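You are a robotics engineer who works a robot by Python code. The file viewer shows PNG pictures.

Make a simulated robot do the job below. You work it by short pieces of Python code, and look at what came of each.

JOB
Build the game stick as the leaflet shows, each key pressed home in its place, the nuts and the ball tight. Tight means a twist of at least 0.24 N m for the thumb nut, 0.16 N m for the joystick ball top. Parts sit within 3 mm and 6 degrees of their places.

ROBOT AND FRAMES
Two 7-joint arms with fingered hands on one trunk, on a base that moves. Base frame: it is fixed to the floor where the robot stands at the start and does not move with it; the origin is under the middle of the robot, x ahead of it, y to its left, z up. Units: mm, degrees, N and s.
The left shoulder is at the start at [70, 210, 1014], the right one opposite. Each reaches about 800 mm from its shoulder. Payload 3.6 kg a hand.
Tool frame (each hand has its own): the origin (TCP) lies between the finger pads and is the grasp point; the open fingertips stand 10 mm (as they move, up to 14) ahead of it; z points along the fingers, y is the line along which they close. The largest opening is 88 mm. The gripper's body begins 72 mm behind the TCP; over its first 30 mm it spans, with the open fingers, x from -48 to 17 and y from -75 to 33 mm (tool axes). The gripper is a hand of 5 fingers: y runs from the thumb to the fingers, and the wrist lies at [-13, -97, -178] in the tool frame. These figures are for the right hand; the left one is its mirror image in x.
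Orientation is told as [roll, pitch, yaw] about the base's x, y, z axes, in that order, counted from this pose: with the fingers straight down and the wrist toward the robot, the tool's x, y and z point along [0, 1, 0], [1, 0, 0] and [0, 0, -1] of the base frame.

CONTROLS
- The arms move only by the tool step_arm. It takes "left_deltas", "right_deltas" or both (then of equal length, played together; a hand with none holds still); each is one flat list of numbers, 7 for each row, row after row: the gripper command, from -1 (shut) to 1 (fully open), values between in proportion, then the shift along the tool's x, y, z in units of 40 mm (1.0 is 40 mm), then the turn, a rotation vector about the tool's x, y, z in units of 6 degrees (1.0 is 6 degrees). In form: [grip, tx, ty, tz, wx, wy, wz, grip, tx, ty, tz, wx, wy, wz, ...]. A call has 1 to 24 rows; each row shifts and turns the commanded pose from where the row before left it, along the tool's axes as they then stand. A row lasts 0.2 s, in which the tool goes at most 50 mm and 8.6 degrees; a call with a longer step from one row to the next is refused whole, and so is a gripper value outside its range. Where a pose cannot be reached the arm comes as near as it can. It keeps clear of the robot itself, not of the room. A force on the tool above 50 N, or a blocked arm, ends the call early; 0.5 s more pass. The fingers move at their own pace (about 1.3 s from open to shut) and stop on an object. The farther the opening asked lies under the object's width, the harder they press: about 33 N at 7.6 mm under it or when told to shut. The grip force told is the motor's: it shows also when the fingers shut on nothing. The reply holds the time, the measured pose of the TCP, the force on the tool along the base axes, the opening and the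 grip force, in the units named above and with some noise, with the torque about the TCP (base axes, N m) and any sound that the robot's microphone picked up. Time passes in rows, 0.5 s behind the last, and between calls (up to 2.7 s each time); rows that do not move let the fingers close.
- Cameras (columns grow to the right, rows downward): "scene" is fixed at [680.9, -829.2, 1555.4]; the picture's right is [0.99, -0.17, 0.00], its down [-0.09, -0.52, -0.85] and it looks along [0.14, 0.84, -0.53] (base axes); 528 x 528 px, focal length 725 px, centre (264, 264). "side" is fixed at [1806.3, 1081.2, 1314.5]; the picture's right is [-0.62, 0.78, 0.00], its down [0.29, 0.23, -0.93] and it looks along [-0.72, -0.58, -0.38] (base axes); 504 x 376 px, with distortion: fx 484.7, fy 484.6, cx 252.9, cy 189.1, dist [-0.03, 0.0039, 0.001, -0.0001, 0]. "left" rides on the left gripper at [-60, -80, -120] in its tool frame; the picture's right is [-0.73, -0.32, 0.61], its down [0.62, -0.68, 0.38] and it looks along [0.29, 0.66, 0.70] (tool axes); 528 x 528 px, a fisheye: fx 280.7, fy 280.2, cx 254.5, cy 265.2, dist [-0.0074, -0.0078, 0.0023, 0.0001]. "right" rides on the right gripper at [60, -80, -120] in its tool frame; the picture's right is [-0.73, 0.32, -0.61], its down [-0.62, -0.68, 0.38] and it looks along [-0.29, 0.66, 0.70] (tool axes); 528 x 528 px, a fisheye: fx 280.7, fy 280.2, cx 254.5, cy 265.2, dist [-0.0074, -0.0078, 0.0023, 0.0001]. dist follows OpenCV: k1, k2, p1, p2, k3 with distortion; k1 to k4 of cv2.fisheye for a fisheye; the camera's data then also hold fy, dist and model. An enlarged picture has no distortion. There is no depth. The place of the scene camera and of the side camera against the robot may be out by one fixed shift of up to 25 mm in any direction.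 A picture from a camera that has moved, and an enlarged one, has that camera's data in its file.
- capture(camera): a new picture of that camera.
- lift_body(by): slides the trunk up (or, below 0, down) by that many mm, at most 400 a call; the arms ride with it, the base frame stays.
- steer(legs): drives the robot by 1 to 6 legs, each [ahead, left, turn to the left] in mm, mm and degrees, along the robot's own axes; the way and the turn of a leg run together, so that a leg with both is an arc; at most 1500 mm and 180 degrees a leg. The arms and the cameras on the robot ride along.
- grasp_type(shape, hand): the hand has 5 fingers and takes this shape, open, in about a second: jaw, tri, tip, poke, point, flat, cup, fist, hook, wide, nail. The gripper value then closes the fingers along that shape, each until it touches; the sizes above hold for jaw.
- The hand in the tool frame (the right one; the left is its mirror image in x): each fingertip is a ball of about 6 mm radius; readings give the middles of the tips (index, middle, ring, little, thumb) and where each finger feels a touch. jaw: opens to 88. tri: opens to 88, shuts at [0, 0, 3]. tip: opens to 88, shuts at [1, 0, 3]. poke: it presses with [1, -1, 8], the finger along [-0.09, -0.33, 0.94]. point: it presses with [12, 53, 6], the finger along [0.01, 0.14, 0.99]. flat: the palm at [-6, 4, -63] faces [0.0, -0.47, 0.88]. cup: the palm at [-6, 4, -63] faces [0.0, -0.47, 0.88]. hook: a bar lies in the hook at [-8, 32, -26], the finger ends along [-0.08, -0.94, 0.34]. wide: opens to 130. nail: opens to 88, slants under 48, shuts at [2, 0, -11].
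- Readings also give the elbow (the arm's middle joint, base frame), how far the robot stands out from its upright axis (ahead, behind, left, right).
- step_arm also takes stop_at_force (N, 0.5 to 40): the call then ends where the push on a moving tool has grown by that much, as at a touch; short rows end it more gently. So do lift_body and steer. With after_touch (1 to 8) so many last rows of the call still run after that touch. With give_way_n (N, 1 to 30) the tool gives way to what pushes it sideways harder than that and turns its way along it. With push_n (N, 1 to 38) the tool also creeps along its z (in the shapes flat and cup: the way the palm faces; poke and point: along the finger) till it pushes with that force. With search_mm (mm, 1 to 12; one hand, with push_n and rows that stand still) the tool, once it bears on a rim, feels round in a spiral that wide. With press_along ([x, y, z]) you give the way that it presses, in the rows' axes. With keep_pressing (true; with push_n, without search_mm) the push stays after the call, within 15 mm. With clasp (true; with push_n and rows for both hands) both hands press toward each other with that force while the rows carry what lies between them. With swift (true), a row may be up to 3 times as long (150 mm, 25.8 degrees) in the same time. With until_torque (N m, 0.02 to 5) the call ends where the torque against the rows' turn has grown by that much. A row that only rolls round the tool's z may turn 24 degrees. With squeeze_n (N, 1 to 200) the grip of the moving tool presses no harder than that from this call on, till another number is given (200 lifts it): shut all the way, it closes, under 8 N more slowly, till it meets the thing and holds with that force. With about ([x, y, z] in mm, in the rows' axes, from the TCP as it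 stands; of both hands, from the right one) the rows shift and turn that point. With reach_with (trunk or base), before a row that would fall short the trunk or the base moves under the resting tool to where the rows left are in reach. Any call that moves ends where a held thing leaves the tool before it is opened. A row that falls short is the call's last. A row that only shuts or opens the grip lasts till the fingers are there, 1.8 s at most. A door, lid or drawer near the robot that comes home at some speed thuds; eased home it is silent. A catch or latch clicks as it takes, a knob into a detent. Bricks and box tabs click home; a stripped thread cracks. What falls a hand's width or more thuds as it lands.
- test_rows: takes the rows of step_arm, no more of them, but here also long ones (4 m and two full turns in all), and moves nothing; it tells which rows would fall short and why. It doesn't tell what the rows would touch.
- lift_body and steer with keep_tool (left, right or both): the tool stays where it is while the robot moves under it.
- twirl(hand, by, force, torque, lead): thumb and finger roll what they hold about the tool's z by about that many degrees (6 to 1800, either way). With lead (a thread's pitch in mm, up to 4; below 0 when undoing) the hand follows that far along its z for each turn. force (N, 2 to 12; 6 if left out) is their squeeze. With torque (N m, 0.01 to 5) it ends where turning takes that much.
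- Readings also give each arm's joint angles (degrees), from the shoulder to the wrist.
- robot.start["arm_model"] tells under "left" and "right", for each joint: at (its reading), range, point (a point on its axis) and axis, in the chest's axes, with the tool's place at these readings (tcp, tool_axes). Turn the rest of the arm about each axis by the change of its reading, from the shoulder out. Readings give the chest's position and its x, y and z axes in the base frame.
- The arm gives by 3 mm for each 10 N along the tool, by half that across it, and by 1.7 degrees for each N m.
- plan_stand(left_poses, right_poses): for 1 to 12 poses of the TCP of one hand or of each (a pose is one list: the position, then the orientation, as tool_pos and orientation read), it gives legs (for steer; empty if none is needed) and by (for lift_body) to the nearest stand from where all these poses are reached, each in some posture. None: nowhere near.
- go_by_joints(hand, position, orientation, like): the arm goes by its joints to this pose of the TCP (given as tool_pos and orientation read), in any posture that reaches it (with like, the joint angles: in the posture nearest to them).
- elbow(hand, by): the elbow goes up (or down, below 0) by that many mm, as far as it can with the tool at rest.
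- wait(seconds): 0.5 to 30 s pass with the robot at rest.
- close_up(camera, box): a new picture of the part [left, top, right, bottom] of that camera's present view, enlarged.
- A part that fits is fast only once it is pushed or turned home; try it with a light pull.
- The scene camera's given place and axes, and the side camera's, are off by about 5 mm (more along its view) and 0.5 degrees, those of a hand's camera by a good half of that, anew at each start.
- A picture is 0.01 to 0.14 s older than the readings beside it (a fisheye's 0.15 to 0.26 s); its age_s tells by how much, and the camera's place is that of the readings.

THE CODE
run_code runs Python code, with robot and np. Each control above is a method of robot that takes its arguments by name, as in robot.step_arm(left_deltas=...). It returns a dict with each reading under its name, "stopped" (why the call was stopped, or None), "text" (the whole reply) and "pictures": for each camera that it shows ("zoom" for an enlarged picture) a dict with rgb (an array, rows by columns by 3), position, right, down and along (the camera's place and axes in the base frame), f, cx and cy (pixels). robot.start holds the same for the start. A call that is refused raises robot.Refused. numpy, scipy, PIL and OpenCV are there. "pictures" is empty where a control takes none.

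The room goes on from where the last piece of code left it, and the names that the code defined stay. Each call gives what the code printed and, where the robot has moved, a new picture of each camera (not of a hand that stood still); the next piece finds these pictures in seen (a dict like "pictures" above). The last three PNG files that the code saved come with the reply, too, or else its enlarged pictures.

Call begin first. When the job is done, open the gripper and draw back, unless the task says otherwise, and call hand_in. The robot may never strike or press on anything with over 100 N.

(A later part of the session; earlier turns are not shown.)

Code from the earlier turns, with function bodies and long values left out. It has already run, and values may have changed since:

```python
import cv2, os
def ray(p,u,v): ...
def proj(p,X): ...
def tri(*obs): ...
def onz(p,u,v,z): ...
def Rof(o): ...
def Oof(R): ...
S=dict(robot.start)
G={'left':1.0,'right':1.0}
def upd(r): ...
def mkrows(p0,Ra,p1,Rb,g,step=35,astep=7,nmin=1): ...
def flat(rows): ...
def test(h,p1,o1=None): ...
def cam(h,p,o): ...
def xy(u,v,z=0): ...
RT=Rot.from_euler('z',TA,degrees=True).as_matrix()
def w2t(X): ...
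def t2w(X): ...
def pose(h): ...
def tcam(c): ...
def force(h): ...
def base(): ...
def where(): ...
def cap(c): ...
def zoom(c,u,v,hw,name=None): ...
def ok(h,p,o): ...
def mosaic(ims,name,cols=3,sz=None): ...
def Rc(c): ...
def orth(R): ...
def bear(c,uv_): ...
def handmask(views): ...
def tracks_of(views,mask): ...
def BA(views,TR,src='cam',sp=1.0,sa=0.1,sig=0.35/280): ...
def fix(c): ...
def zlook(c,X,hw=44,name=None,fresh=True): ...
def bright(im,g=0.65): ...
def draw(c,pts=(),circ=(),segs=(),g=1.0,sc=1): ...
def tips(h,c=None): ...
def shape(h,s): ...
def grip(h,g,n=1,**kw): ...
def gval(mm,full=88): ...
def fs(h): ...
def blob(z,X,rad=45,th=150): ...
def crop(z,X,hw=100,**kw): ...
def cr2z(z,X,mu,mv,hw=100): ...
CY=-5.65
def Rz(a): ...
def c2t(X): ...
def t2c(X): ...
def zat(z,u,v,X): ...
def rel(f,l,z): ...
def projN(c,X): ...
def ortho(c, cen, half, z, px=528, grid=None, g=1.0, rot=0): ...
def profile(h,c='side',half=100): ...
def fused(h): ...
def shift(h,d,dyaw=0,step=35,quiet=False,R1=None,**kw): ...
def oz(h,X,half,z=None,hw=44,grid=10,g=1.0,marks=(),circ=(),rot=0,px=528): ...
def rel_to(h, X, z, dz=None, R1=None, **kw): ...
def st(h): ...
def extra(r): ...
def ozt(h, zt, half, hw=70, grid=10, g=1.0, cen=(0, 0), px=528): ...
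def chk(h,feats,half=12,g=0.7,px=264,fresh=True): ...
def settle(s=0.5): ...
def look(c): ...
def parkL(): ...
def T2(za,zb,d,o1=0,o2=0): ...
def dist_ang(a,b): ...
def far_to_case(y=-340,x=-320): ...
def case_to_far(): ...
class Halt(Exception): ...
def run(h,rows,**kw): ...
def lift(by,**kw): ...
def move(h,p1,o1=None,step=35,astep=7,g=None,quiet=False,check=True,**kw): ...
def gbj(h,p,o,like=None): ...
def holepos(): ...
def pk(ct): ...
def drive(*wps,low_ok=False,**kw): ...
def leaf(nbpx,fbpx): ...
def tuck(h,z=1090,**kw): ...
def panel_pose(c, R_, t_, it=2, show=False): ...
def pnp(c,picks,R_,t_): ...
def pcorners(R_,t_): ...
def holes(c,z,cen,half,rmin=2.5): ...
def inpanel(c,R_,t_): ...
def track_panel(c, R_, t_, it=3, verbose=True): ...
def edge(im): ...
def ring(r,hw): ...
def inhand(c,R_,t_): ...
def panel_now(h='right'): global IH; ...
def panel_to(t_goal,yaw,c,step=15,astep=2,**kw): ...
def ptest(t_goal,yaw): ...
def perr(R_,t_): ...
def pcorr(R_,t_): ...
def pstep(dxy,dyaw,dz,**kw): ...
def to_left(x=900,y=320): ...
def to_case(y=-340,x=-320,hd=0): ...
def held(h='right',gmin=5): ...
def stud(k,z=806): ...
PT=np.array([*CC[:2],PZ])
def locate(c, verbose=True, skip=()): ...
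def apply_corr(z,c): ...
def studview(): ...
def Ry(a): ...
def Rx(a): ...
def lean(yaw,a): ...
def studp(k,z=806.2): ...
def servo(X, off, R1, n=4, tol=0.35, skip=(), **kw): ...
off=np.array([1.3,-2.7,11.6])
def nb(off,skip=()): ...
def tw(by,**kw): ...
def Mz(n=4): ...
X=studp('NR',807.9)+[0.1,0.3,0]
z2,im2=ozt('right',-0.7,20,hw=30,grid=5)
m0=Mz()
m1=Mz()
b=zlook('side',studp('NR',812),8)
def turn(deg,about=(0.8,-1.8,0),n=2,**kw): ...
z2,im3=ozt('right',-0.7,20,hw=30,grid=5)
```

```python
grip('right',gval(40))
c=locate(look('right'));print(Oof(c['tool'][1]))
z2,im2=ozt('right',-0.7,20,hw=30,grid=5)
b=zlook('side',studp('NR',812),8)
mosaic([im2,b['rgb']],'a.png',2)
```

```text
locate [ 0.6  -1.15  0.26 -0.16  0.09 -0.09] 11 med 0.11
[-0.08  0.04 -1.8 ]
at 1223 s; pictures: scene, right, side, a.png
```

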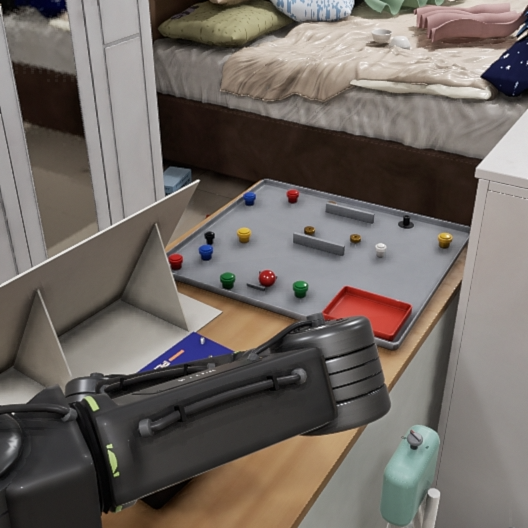

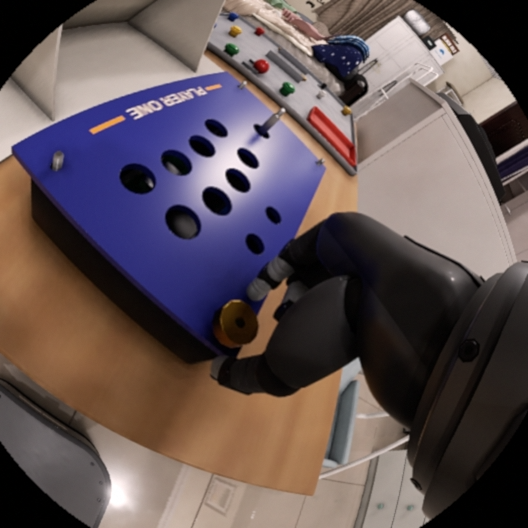

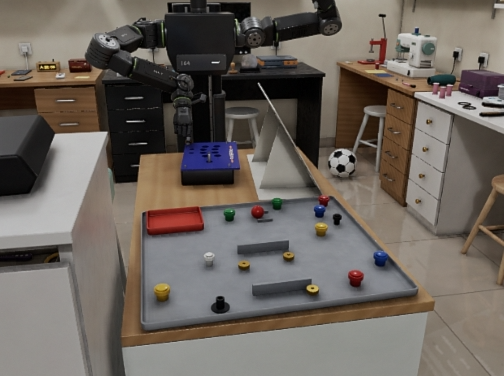

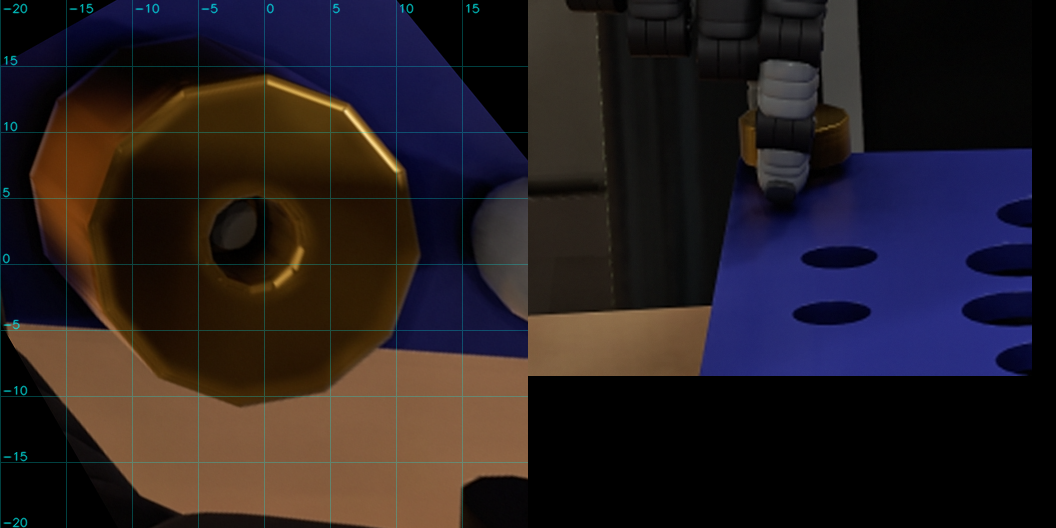

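```python
from scipy.ndimage import map_coordinates, gaussian_filter
from scipy.optimize import minimize
def nutfit(zt=-0.7,c0=(0.5,-1.5),draw=True):
    zz,im=ozt('right',zt,20,hw=30,grid=0 if False else 1000)
    g=np.log(im.astype(float)+12);s=528/40
    gx=gaussian_filter(g,(1.5,1.5,0),order=(0,1,0));gy=gaussian_filter(g,(1.5,1.5,0),order=(1,0,0))
    def pts(q):
        cx,cy,r,ph=q;P=[];N=[]
        for k in range(12):
            a=np.radians(ph+30*k);n=np.array([np.cos(a),np.sin(a)]);t=np.array([-n[1],n[0]])  # (tool x, tool y)
            for u in np.linspace(-2.8,2.8,9): P.append([cx,cy]+n*r+t*u);N.append(n)
        return np.array(P),np.array(N)
    def score(q):
        P,N=pts(q);u=263.5+P[:,1]*s;v=263.5-P[:,0]*s;d=0
        for ch in range(3):
            d=d+(map_coordinates(gx[...,ch],[v,u],order=1)*N[:,1]-map_coordinates(gy[...,ch],[v,u],order=1)*N[:,0])**2
        ok=~((np.abs(P[:,0]-q[0])<6.5)|((P[:,1]-q[1]<-4)&(P[:,0]-q[0]<0)))
        return -np.mean(np.sqrt(np.sqrt(d[ok])+1e-4))+0.02*(q[2]-12.0)**2
    best=sorted([(score([c0[0]+dx,c0[1]+dy,12,ph]),[c0[0]+dx,c0[1]+dy,12,ph]) for dx in np.arange(-2.5,2.6,0.5) for dy in np.arange(-2,2.1,1) for ph in(0,10,20)],key=lambda a:a[0])[:4]
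    q=min([minimize(score,b[1],method='Nelder-Mead',options=dict(initial_simplex=np.array(b[1])+np.r_[np.zeros((1,4)),np.diag([.4,.4,.2,5])],xatol=.02,fatol=1e-5)) for b in best],key=lambda r:r.fun).x
    P,N=pts(q)
    for p_ in P[::2]: cv2.circle(im,(int(264+p_[1]*s),int(264-p_[0]*s)),1,(0,255,0),-1)
    yaw=Oof(zz['tool'][1])[2]
    return q,(yaw-q[3])%30,im   # flats' direction in T, mod 30
q,a,im0=nutfit(c0=(1.5,-0.8));print(q.round(2),a)
yaw=a+30
c=servo(studp('NR',807.9)+[0.1,0.3,0],np.array([0.3,-1.4,0]),[0,0,yaw-5],tol=0.6,n=2)
q,a,im1=nutfit();print(q.round(2),a)
grip('right',-1,squeeze_n=33);print(Mz(2).round(2));st('right');print(S['right_touch'])
q,a,im2=nutfit();print(q.round(2),a)
mosaic([im0,im1,im2],'a.png',2)
```

```text
[ 1.8  -0.79 12.23 20.53] 7.7574063534561795
err [0.68 1.97 0.16] ori [-0.1  0.  -1.8]
err [-1.25 -1.42  0.31] ori [ 0.  -0.  32.9]
end [ 0.75 -0.07 -0.42]
[-0.09 -1.23 11.84 24.77] 8.246646870422666
[ 0.01 -0.03  0.04 -3.54 -1.97 -0.02]
right pos [  75.7 -417.8  809. ] ori [-0.  -0.2 33.1] F [-3.1 -2.1 -0.5] M [-0.01 -0.01  0.05] gap 15.4 gf 33.3 
[[-0.1, 12.6, 3.6], None, None, None, [0.1, -11.8, 2.3]]
[-0.58  0.57 11.91 25.19] 7.8429742969596745
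at 1229 s; pictures: scene, right, side, a.png
```

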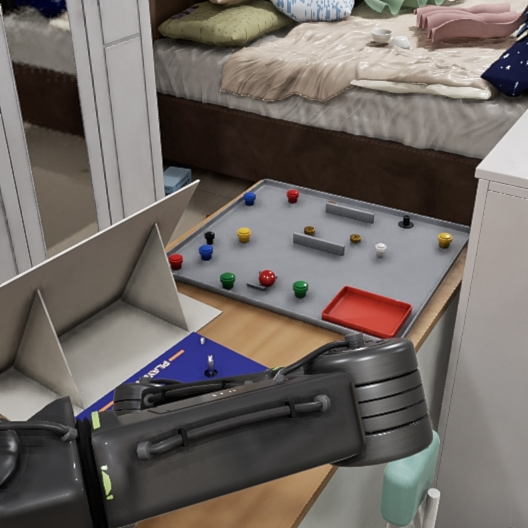

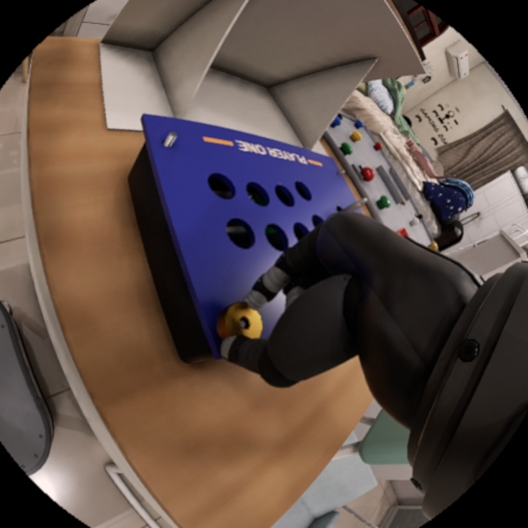

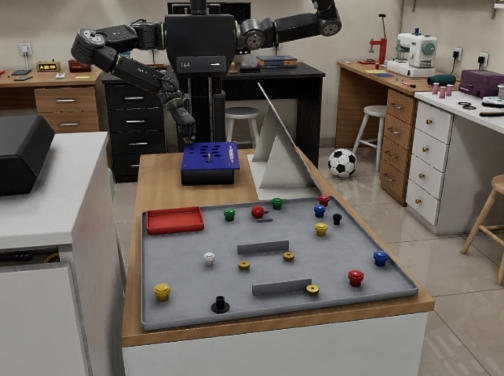

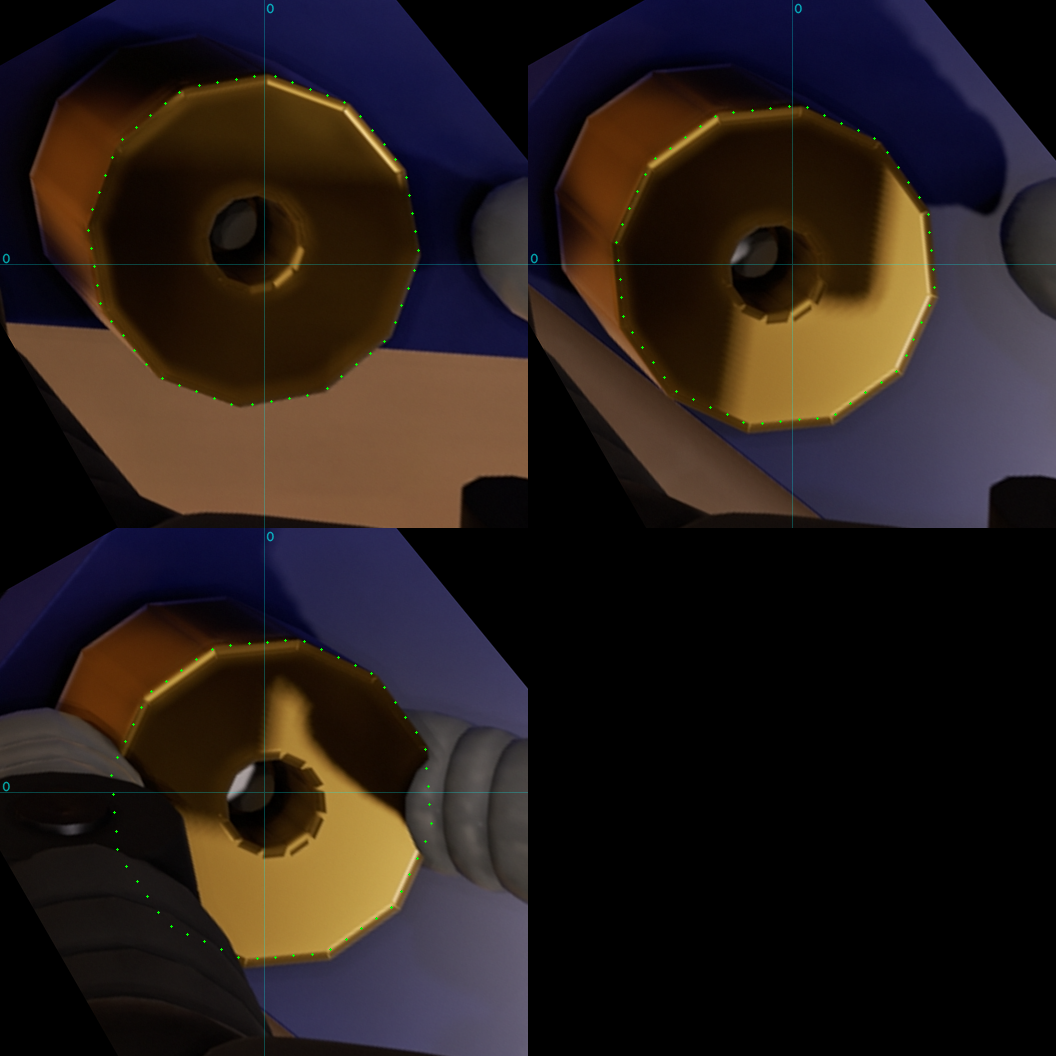

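```python
ims=[]
for i in range(7):
    turn(4,about=(-0.2,0.2,0));m=Mz(2);q,a,im=nutfit(c0=(0,0));ims.append(im)
    print(i,Oof(pose('right')[1]).round(1),m.round(2),'nut',q.round(1),round(a,1),S['right_finger_gap'],S['right_gripper_force'],S['right_fingertips'][0],S['right_fingertips'][4])
    if abs(m[2])>0.29 or S['stopped'] or np.hypot(m[3],m[4])>7: break
mosaic(ims[-4:],'a.png',2)
```

```text
0 [ 0.1  0.2 29.1] [ 0.01 -0.01  0.12 -5.06 -2.5  -0.07] nut [-0.7  0.3 11.9 20.7] 8.4 15.3 33.0 [-0.1, 13.9, 3.1] [-0.8, -15.1, 1.9]
1 [ 0.2 -0.1 25.4] [-0.03 -0.03  0.12 -3.58 -1.64  1.  ] nut [-1.5  0.6 12.3 17.3] 8.0 15.1 33.3 [-0.1, 15.6, 2.9] [0.2, -14.9, 1.5]
2 [ 0.   0.1 20.7] [-0.02 -0.01  0.1  -0.34 -8.91  0.48] nut [ 2.5  1.  12.2 16.1] 4.6 15.3 33.1 [-0.1, 13.7, 3.4] [1.3, -14.2, 1.8]
at 1236 s; pictures: scene, right, side, a.png
```

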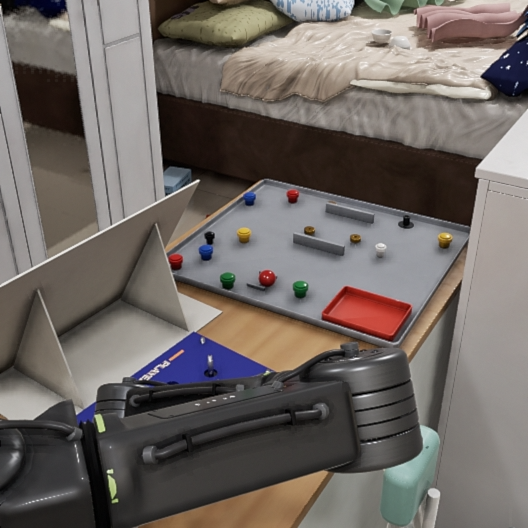

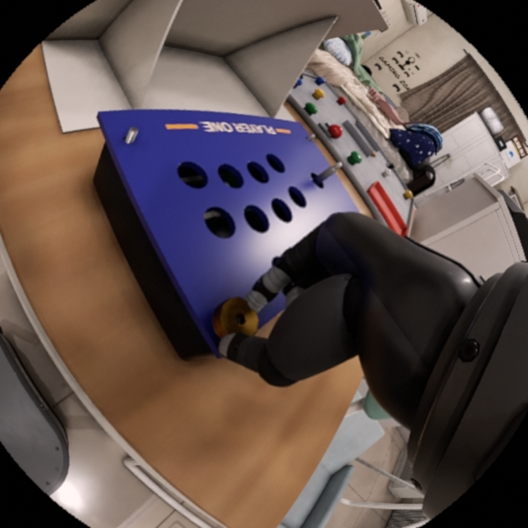

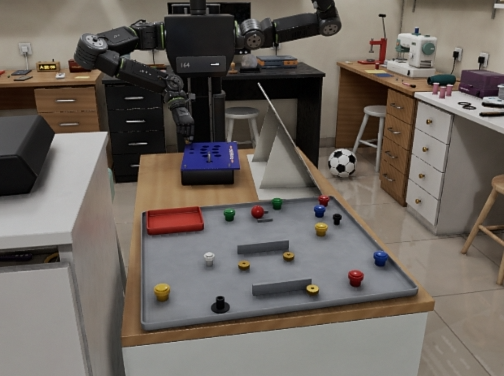

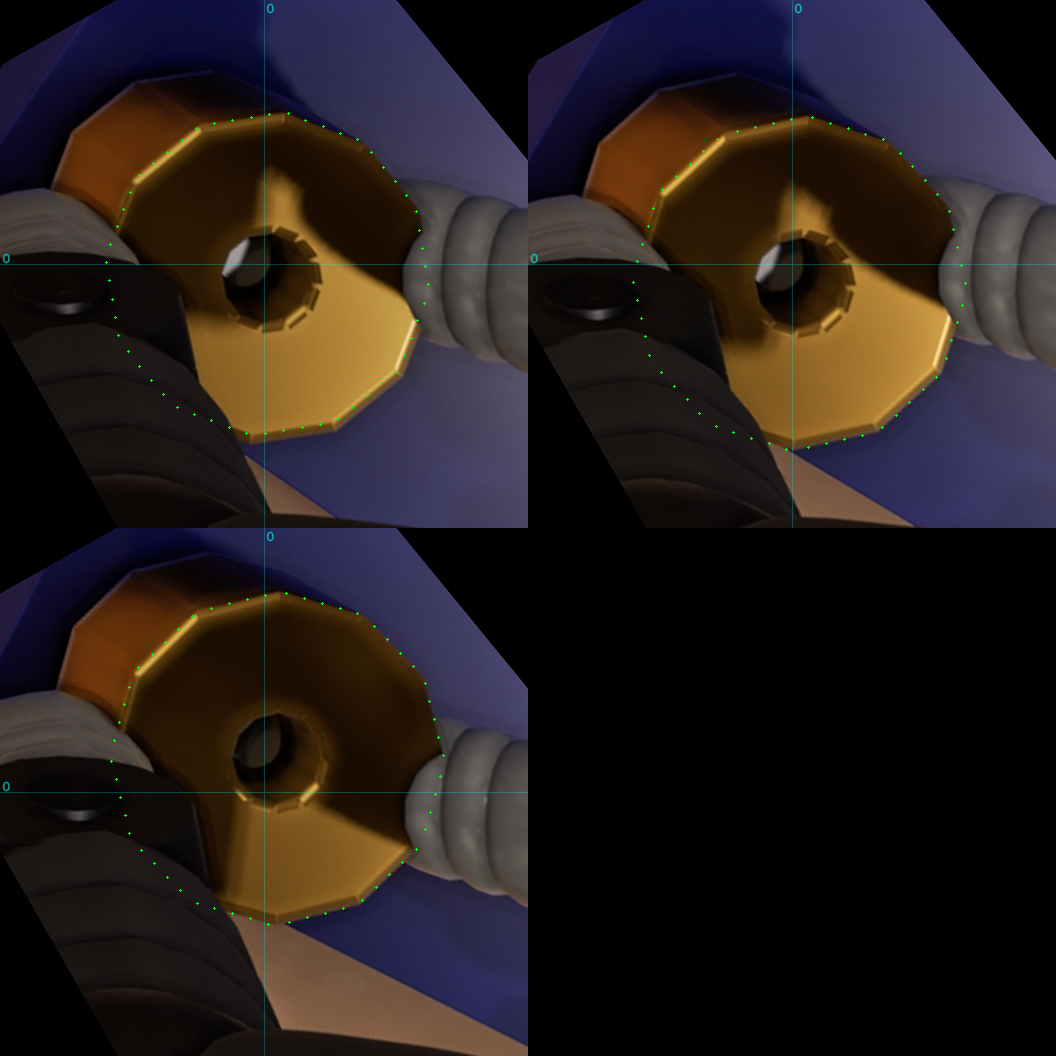

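```python
grip('right',gval(40))
shift('right',[0,0,25],R1=Rof([0,0,10]))
c=look('right')
R_,t_=track_panel(c,Rz(CY),PT,it=5);print(PT,CY)
b=zlook('side',studp('NR',812),8)
mosaic([c['rgb'],b['rgb']],'a.png',2)
```

```text
right pos [  75.8 -417.1  831.5] ori [ 0.1  0.3 10.1] F [ 0.3 -0.2 -0.1] M [-0.01  0.    0.01] gap 40.3 gf 0.1 
panel [ 207.9 -360.8  796.3] rpy [-0.2 -0.4 -5.7] 10 med 0.1
[ 208.19 -362.59  796.3 ] -5.65
at 1240 s; pictures: scene, right, side, a.png
```

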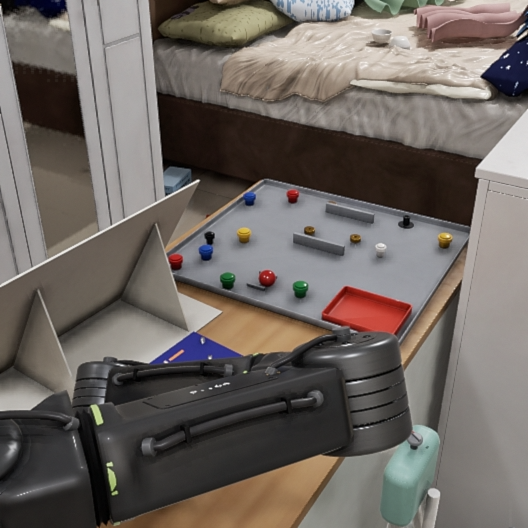

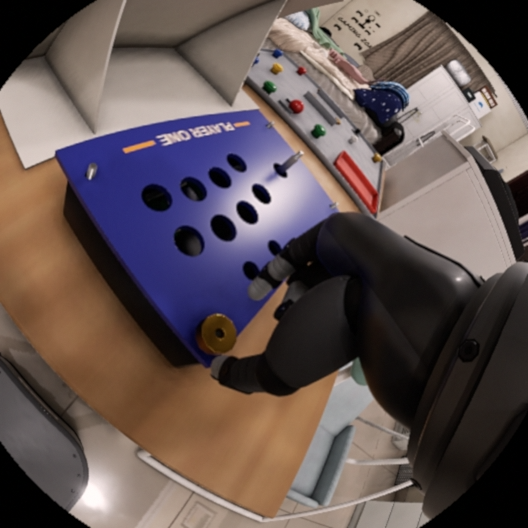

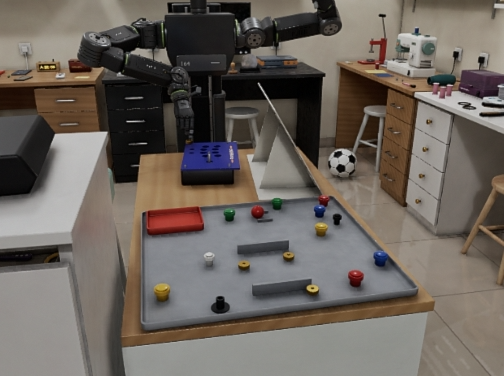

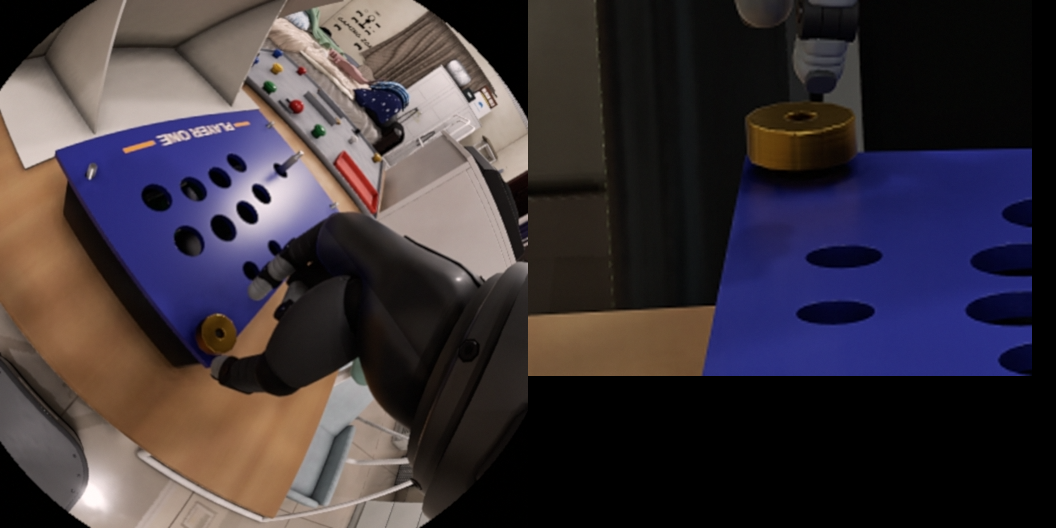

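```python
move('right',studp('NR',812)+[1,1,0],[0,0,38])
c=servo(studp('NR',807.9)+[0.1,0.3,0],np.array([0.3,-1.0,0]),[0,0,38],tol=0.6,n=3)
q,a,im1=nutfit();print(q.round(2),a)
t0=S['t'];r=tw(120,force=10,torque=0.3);print(S['t']-t0)
q,a,im2=nutfit(c0=(0,-1));print(q.round(2),a)
c=look('right');R_,t_=track_panel(c,Rz(CY),PT,it=5)
mosaic([im1,im2],'a.png',2)
```

```text
right pos [  77.2 -419.1  812.8] ori [-0.1 -0.4 37.7] F [-0.   0.4 -0.2] M [-0.01 -0.01  0.  ] gap 40.3 gf 0.1 
err [ 0.42  2.4  -3.96] ori [-0.2 -0.5 37.6]
err [ 0.07 -0.26 -0.83] ori [ 0.3  0.1 38.1]
[ 1.35 -1.48 11.84  2.59] 5.560544810332075
['fingers rolled: 124.0', 'strokes: 6'] None
right pos [  76.  -416.3  808.2] ori [ 0.3  0.2 38.2] F [-0.4 -0.6  0.2] M [-0.02  0.01  0.  ] gap 29.0 gf 0.0 
15.899999999999864
[ 1.09 -1.29 11.9   3.87] 4.274605198923524
panel [ 207.8 -360.   795.4] rpy [ 0.4 -0.1 -5.8] 11 med 0.07
at 1258 s; pictures: scene, right, side, a.png
```

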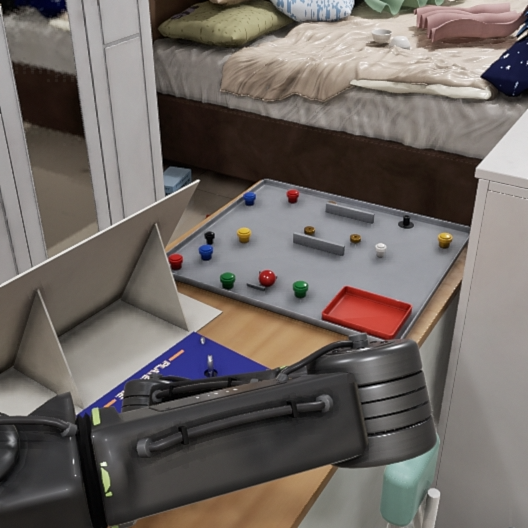

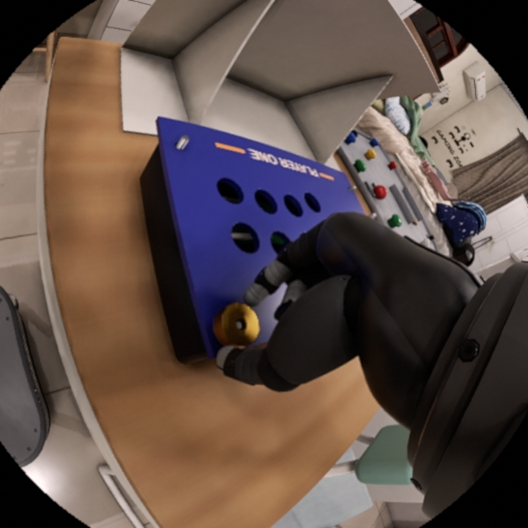

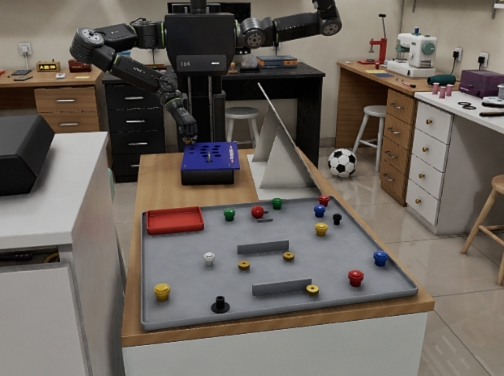

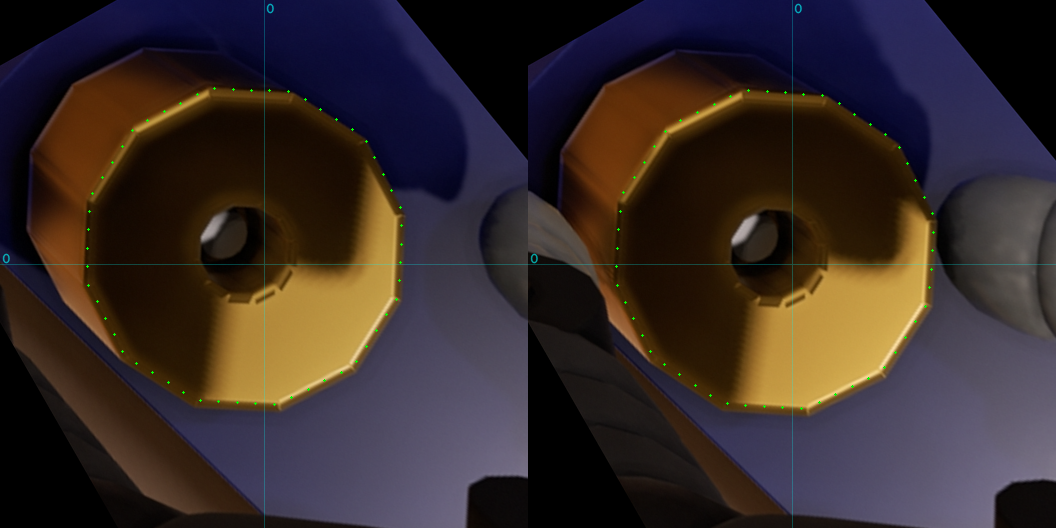

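```python
grip('right',gval(44))
shift('right',[0,0,40],quiet=True)
shape('right','tri');grip('right',gval(42));print(S['right_fingertips'])
move('right',studp('NR',816)+[0,2,0],[0,0,50],stop_at_force=3)
c=servo(studp('NR',808.2)+[0.1,0.3,0],np.array([0.0,0.0,0]),[0,0,50],tol=0.6,n=3,stop_at_force=3)
q,a,im1=nutfit(c0=(0,0));print(q.round(2),a)
grip('right',-1,squeeze_n=15);print(Mz(2).round(2));st('right');print(S['right_touch'],S['right_fingertips'])
q,a,im2=nutfit(c0=(0,0));print(q.round(2),a)
b=zlook('side',studp('NR',812),8)
mosaic([im1,im2,b['rgb']],'a.png',2)
```

```text
tri [[7.2, 48.0, 2.7], [-8.4, 45.2, 3.3], [-21.9, -5.9, -46.6], [-31.0, -7.1, -52.0], [-0.3, -49.7, 1.6]] 80.9
[[7.5, 25.8, 2.9], [-7.8, 26.9, 2.7], [-21.9, -5.9, -46.6], [-30.6, -7.8, -52.1], [0.8, -26.8, 1.6]]
right pos [  78.1 -418.9  816.8] ori [-0.1  0.2 50.1] F [ 0.4 -0.7 -0.2] M [-0.01 -0.03  0.01] gap 41.4 gf 0.1 
err [-2.63  1.93 -6.62] ori [-0.1  0.1 50. ]
err [ 0.86 -1.04  1.09] ori [-0.1  0.  50. ]
not located
[ 0.67  1.1  11.85 15.57] 4.50960156864862
[ 0.02  0.02  0.    2.04  0.31 -0.23]
right pos [  76.  -417.9  811.1] ori [ 0.  -0.1 50. ] F [ 2.2 -0.7 -0.1] M [0.02 0.02 0.  ] gap 17.1 gf 15.4 
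[[7.3, 11.9, 3.7], [-5.0, 10.6, 4.2], None, None, [1.1, -10.5, 1.8]] [[8.3, 15.2, 4.6], [-7.9, 13.9, 2.9], [-21.3, -5.5, -53.8], [-31.3, -5.1, -59.2], [-0.2, -15.2, 2.3]]
[ 0.97  0.82 11.85 15.54] 4.532462769640503
at 1271 s; pictures: scene, right, side, a.png
```

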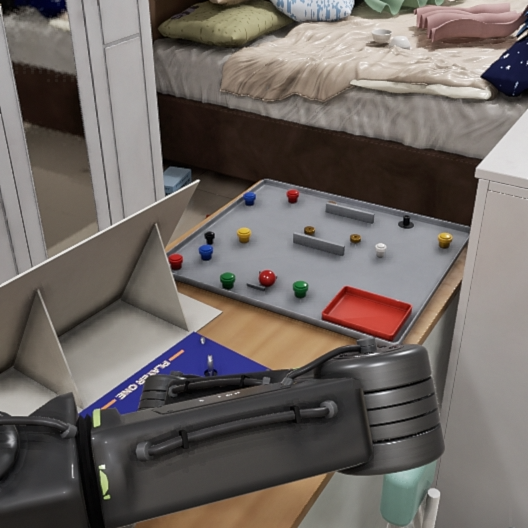

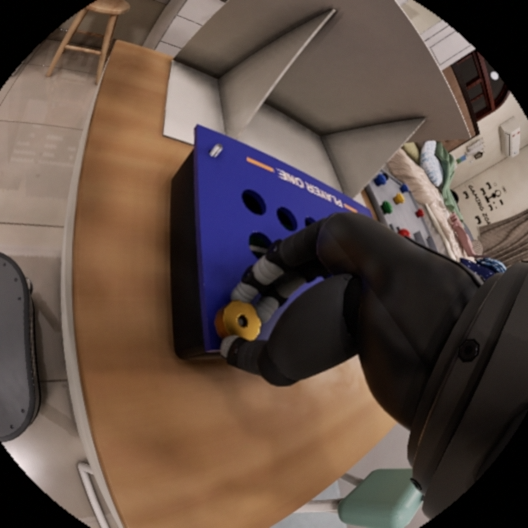

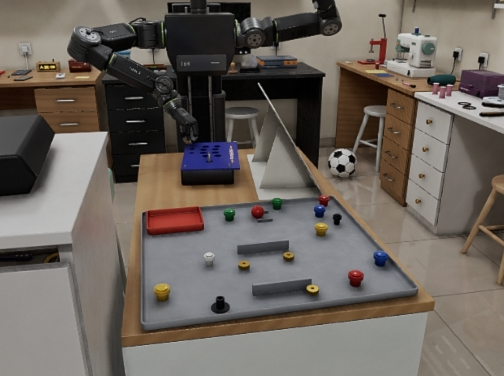

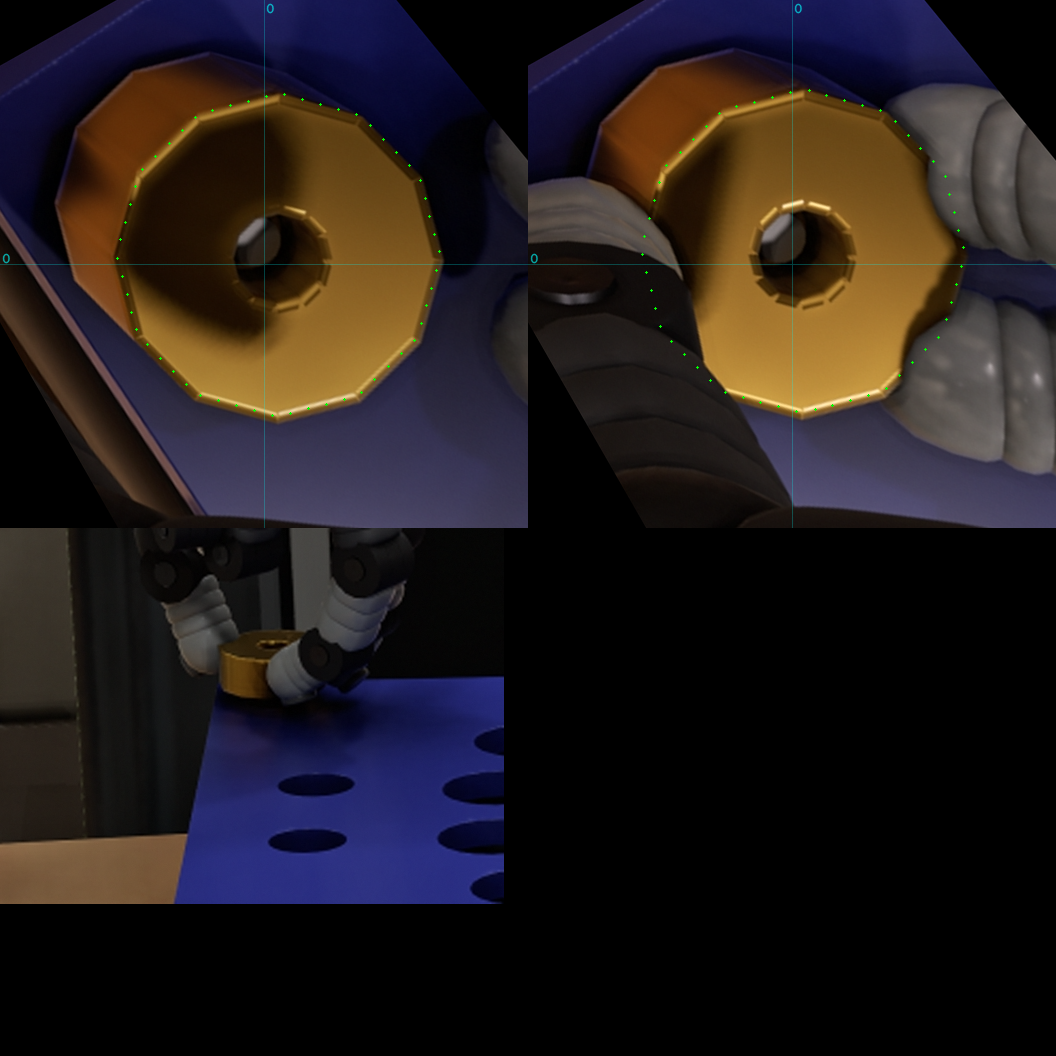

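```python
grip('right',gval(32))
shift('right',[0.5,0.5,-2.5],stop_at_force=3)
grip('right',-1,squeeze_n=33);print(Mz(2).round(2));st('right');print(S['right_touch'],S['right_fingertips'])
ims=[]
q,a,im=nutfit(c0=(0.5,0.5));print(q.round(2),a);ims.append(im)
for i in range(6):
    r=turn(6,about=(0.8,0.6,0),n=3,until_torque=0.25);m1=S['right_moment'];m=Mz(2);q,a,im=nutfit(c0=(0.5,0.5));ims.append(im)
    print(i,Oof(pose('right')[1]).round(1),m1,m.round(2),'nut',q.round(1),round(a,1),S['right_finger_gap'],S['right_gripper_force'],S['right_fingertips'][0],S['right_fingertips'][4])
    if abs(m[2])>0.29 or r['stopped'] or np.hypot(m[3],m[4])>7: break
mosaic(ims[-4:],'a.png',2)
```

```text
right pos [  74.9 -416.6  806.5] ori [ 0.  0. 50.] F [ 0.2 -0.5 -0.7] M [ 0.02 -0.04  0.04] gap 33.8 gf 0.0 
[ 0.02 -0.01 -0.03  3.67 -3.07  0.11]
right pos [  74.8 -417.8  805. ] ori [-0.1  0.  50. ] F [ 3.8 -3.6  0.2] M [0.03 0.03 0.02] gap 14.2 gf 33.0 
[[7.2, 13.2, 2.6], [-6.3, 9.5, 1.4], None, None, [-0.3, -10.5, 2.1]] [[7.1, 16.1, 3.0], [-9.0, 11.4, 1.4], [-20.2, -4.6, -55.0], [-31.0, -5.0, -58.8], [-1.0, -13.2, 2.1]]
[  0.91   3.33  12.17 -14.31] 4.339431047622895
0 [ 0.3  0.1 44. ] [-0.03, -0.03, -0.08] [-0.02  0.07 -0.07  5.58  2.   -0.26] nut [ 3.4  2.1 12.2 -8.3] 22.3 4.8 33.5 [6.6, 7.2, 1.3] [-6.8, 2.9, -3.6]
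1 [-0.2 -0.2 38.2] [-0.05, -0.05, 0.07] [-0.07 -0.02  0.11  5.57  3.73 -0.04] nut [ 2.8  1.4 12.2  5.3] 2.9 4.2 32.9 [7.8, 6.0, 1.8] [-8.3, 4.0, -3.5]
2 [-0.2 -0.1 32.2] [-0.07, -0.15, 0.16] [-0.13 -0.07  0.15  4.98  3.86 -0.88] nut [ 2.4  0.9 12.2  2.2] 30.0 3.8 33.0 [7.6, 4.6, 1.5] [-8.3, 4.0, -3.5]
3 [-0.3  0.  26.2] [-0.06, -0.16, 0.19] [-0.16 -0.07  0.2   4.04  0.74 -0.93] nut [ 1.9  0.5 12.2  1.1] 25.1 3.7 32.6 [6.8, 5.3, 1.1] [-8.7, 3.6, -4.2]
4 [-0.3 -0.1 20.4] [-0.09, -0.15, 0.26] [-0.18 -0.04  0.22  3.13  2.5  -1.41] nut [ 1.8  0.4 12.2 -1.2] 21.6 3.7 32.7 [7.0, 4.2, 0.8] [-8.7, 3.6, -4.2]
5 [-0.3 -0.2 14.4] [-0.1, -0.17, 0.22] [-0.19 -0.04  0.24  2.93  2.21 -0.81] nut [ 1.5 -0.1 12.2 -2.3] 16.7 3.6 33.0 [7.0, 4.2, 0.8] [-8.7, 3.6, -4.2]
at 1292 s; pictures: scene, right, side, a.png
```

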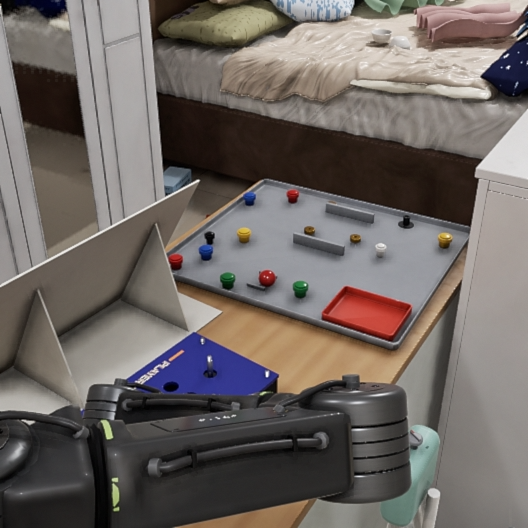

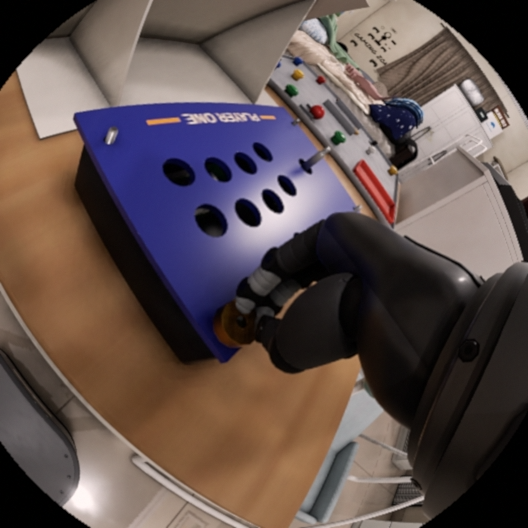

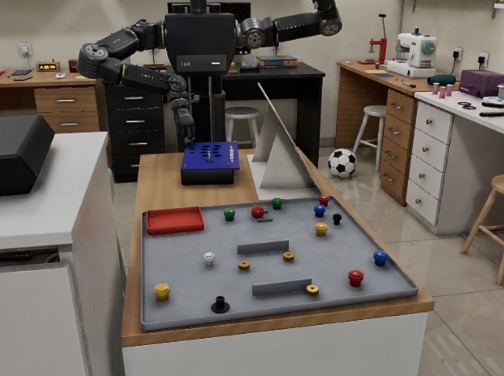

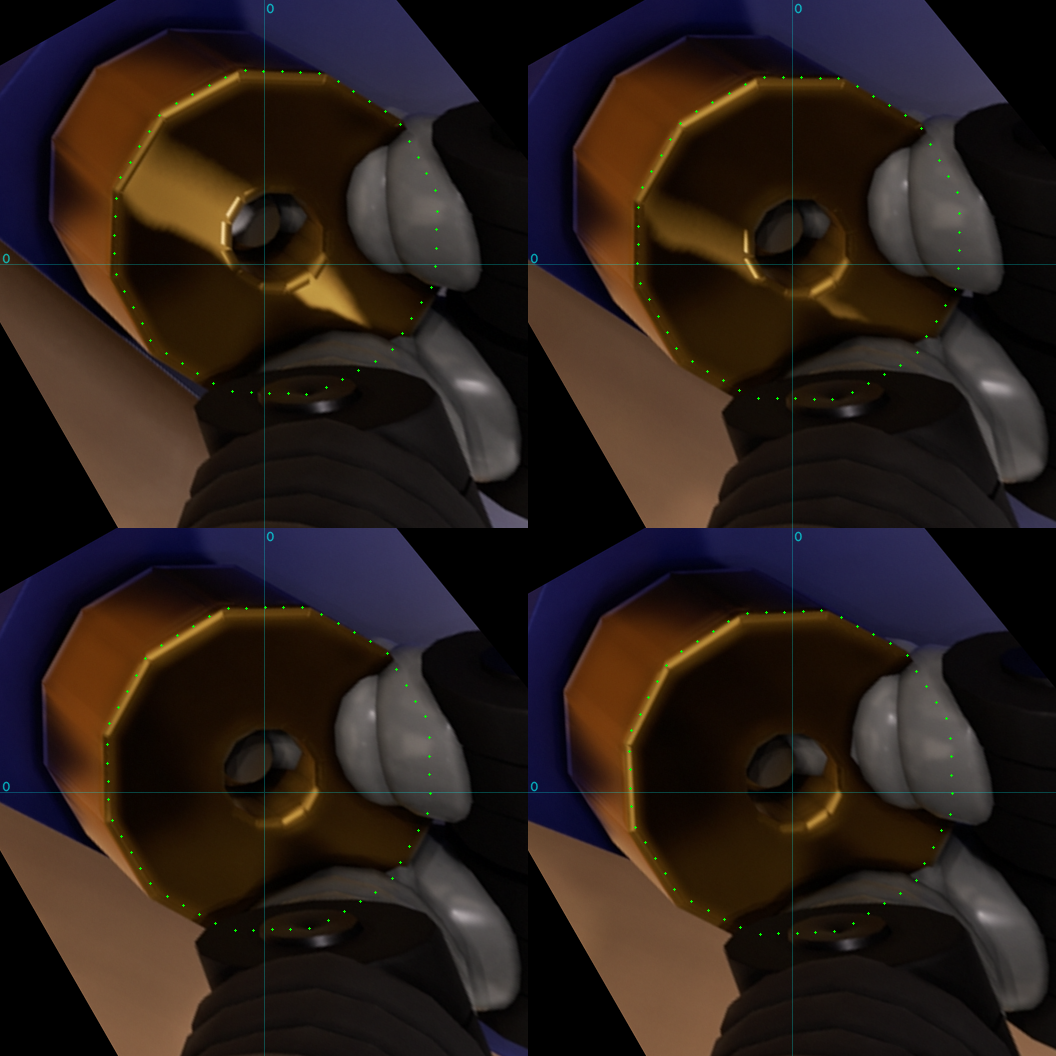

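```python
ims=[]
print(S['right_touch'])
for i in range(5):
    r=turn(5,about=(1.2,0.0,0),n=3,until_torque=0.15);m1=S['right_moment'];m=Mz(3);q,a,im=nutfit(c0=(1,0));ims.append(im)
    print(i,Oof(pose('right')[1]).round(1),m1,m.round(2),'nut',q.round(1),round(a,1),S['right_finger_gap'],S['right_gripper_force'])
    if abs(m[2])>0.31 or r['stopped'] or np.hypot(m[3],m[4])>7: break
c=look('right');R_,t_=track_panel(c,Rz(CY),PT,it=5)
b=zlook('side',studp('NR',812),8)
mosaic([ims[-1],b['rgb']],'a.png',2)
```

```text
[[7.7, 7.8, -1.6], None, None, None, [-7.4, 0.5, 1.0]]
0 [-0.3 -0.1  9.5] [-0.05, -0.17, 0.22] [-0.15 -0.04  0.21  3.59  2.94 -1.01] nut [ 1.8 -0.  11.8 -1.6] 11.2 3.5 33.1
1 [-0.2  0.1  4.4] [-0.04, -0.16, 0.27] [-0.15 -0.06  0.25  3.84  1.34 -0.91] nut [ 0.8 -0.7 12.1 -5.4] 9.8 3.2 33.2
2 [-0.3 -0.2 -0.4] [-0.08, -0.21, 0.3] [-0.18 -0.06  0.24  3.02  1.69 -0.73] nut [ 0.3 -1.  12.1 22.6] 7.0 3.1 33.2
[] stopped in row 3 (right hand): the held thing left the tool; the commanded pose is now the measured one
3 [-0.9 -0.3 -5.4] [-0.06, -0.17, 0.15] [-0.14 -0.08  0.13  5.22  2.53 -2.91] nut [-1.8 -2.4 11.7 21.7] 2.9 2.4 33.2
panel [ 206.8 -360.8  795.3] rpy [ 0.9 -0.  -6.4] 11 med 0.1
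at 1305 s; pictures: scene, right, side, a.png
```

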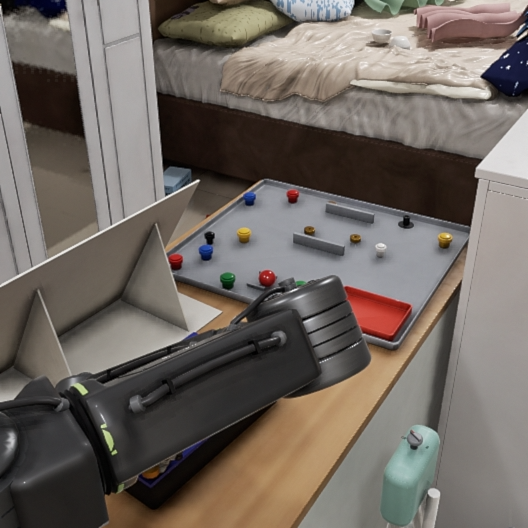

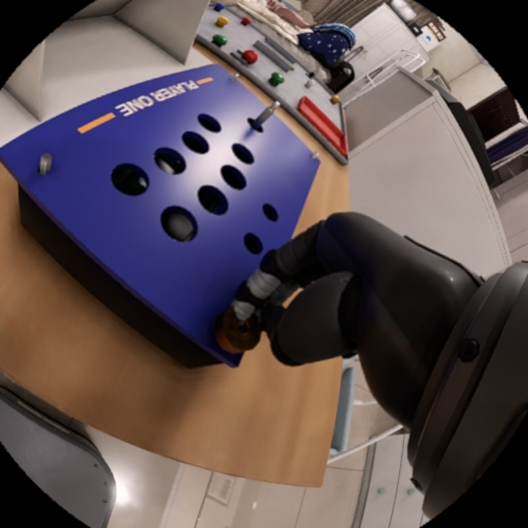

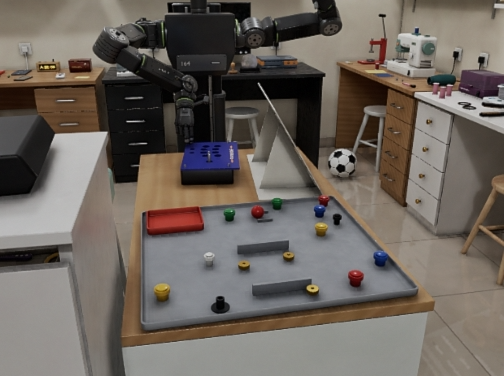

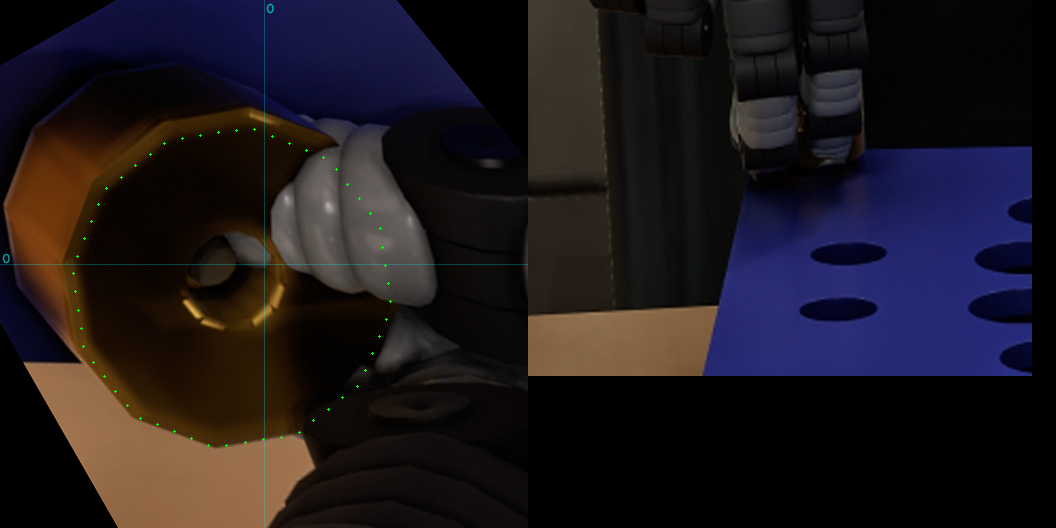

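```python
grip('right',gval(44),squeeze_n=20);robot.wait(seconds=0.5);st('right');print(S['right_touch'],S['right_fingertips'])
q,a,im=nutfit(zt=-2.5,c0=(0,-1));print(q.round(1),a)
shift('right',[0,0,30],stop_at_force=4)
c=look('right');R_,t_=track_panel(c,Rz(CY),PT,it=5)
b=zlook('side',studp('NR',812),8)
mosaic([im,b['rgb']],'a.png',2)
```

```text
right pos [  77.4 -416.4  805.6] ori [-0.8 -0.5 -5.5] F [ 0.4 -0.7  4.8] M [ 0.05 -0.15  0.01] gap 44.1 gf 0.0 
[[11.5, 29.5, 10.2], None, None, None, None] [[7.6, 27.7, 3.8], [-7.0, 27.2, 2.5], [-21.3, -5.4, -45.5], [-31.3, -7.3, -51.6], [0.0, -29.3, 1.6]]
[ 1.5 -4.5 12.2 22.2] 2.3643641710585612
right pos [  76.  -417.5  834.5] ori [-0.3 -0.5 -5.4] F [ 0.4  0.3 -0.2] M [-0.03  0.    0.  ] gap 43.7 gf 0.1 
panel [ 206.  -360.1  796.4] rpy [ 0.1 -0.2 -6.5] 13 med 0.13
at 1310 s; pictures: scene, right, side, a.png
```

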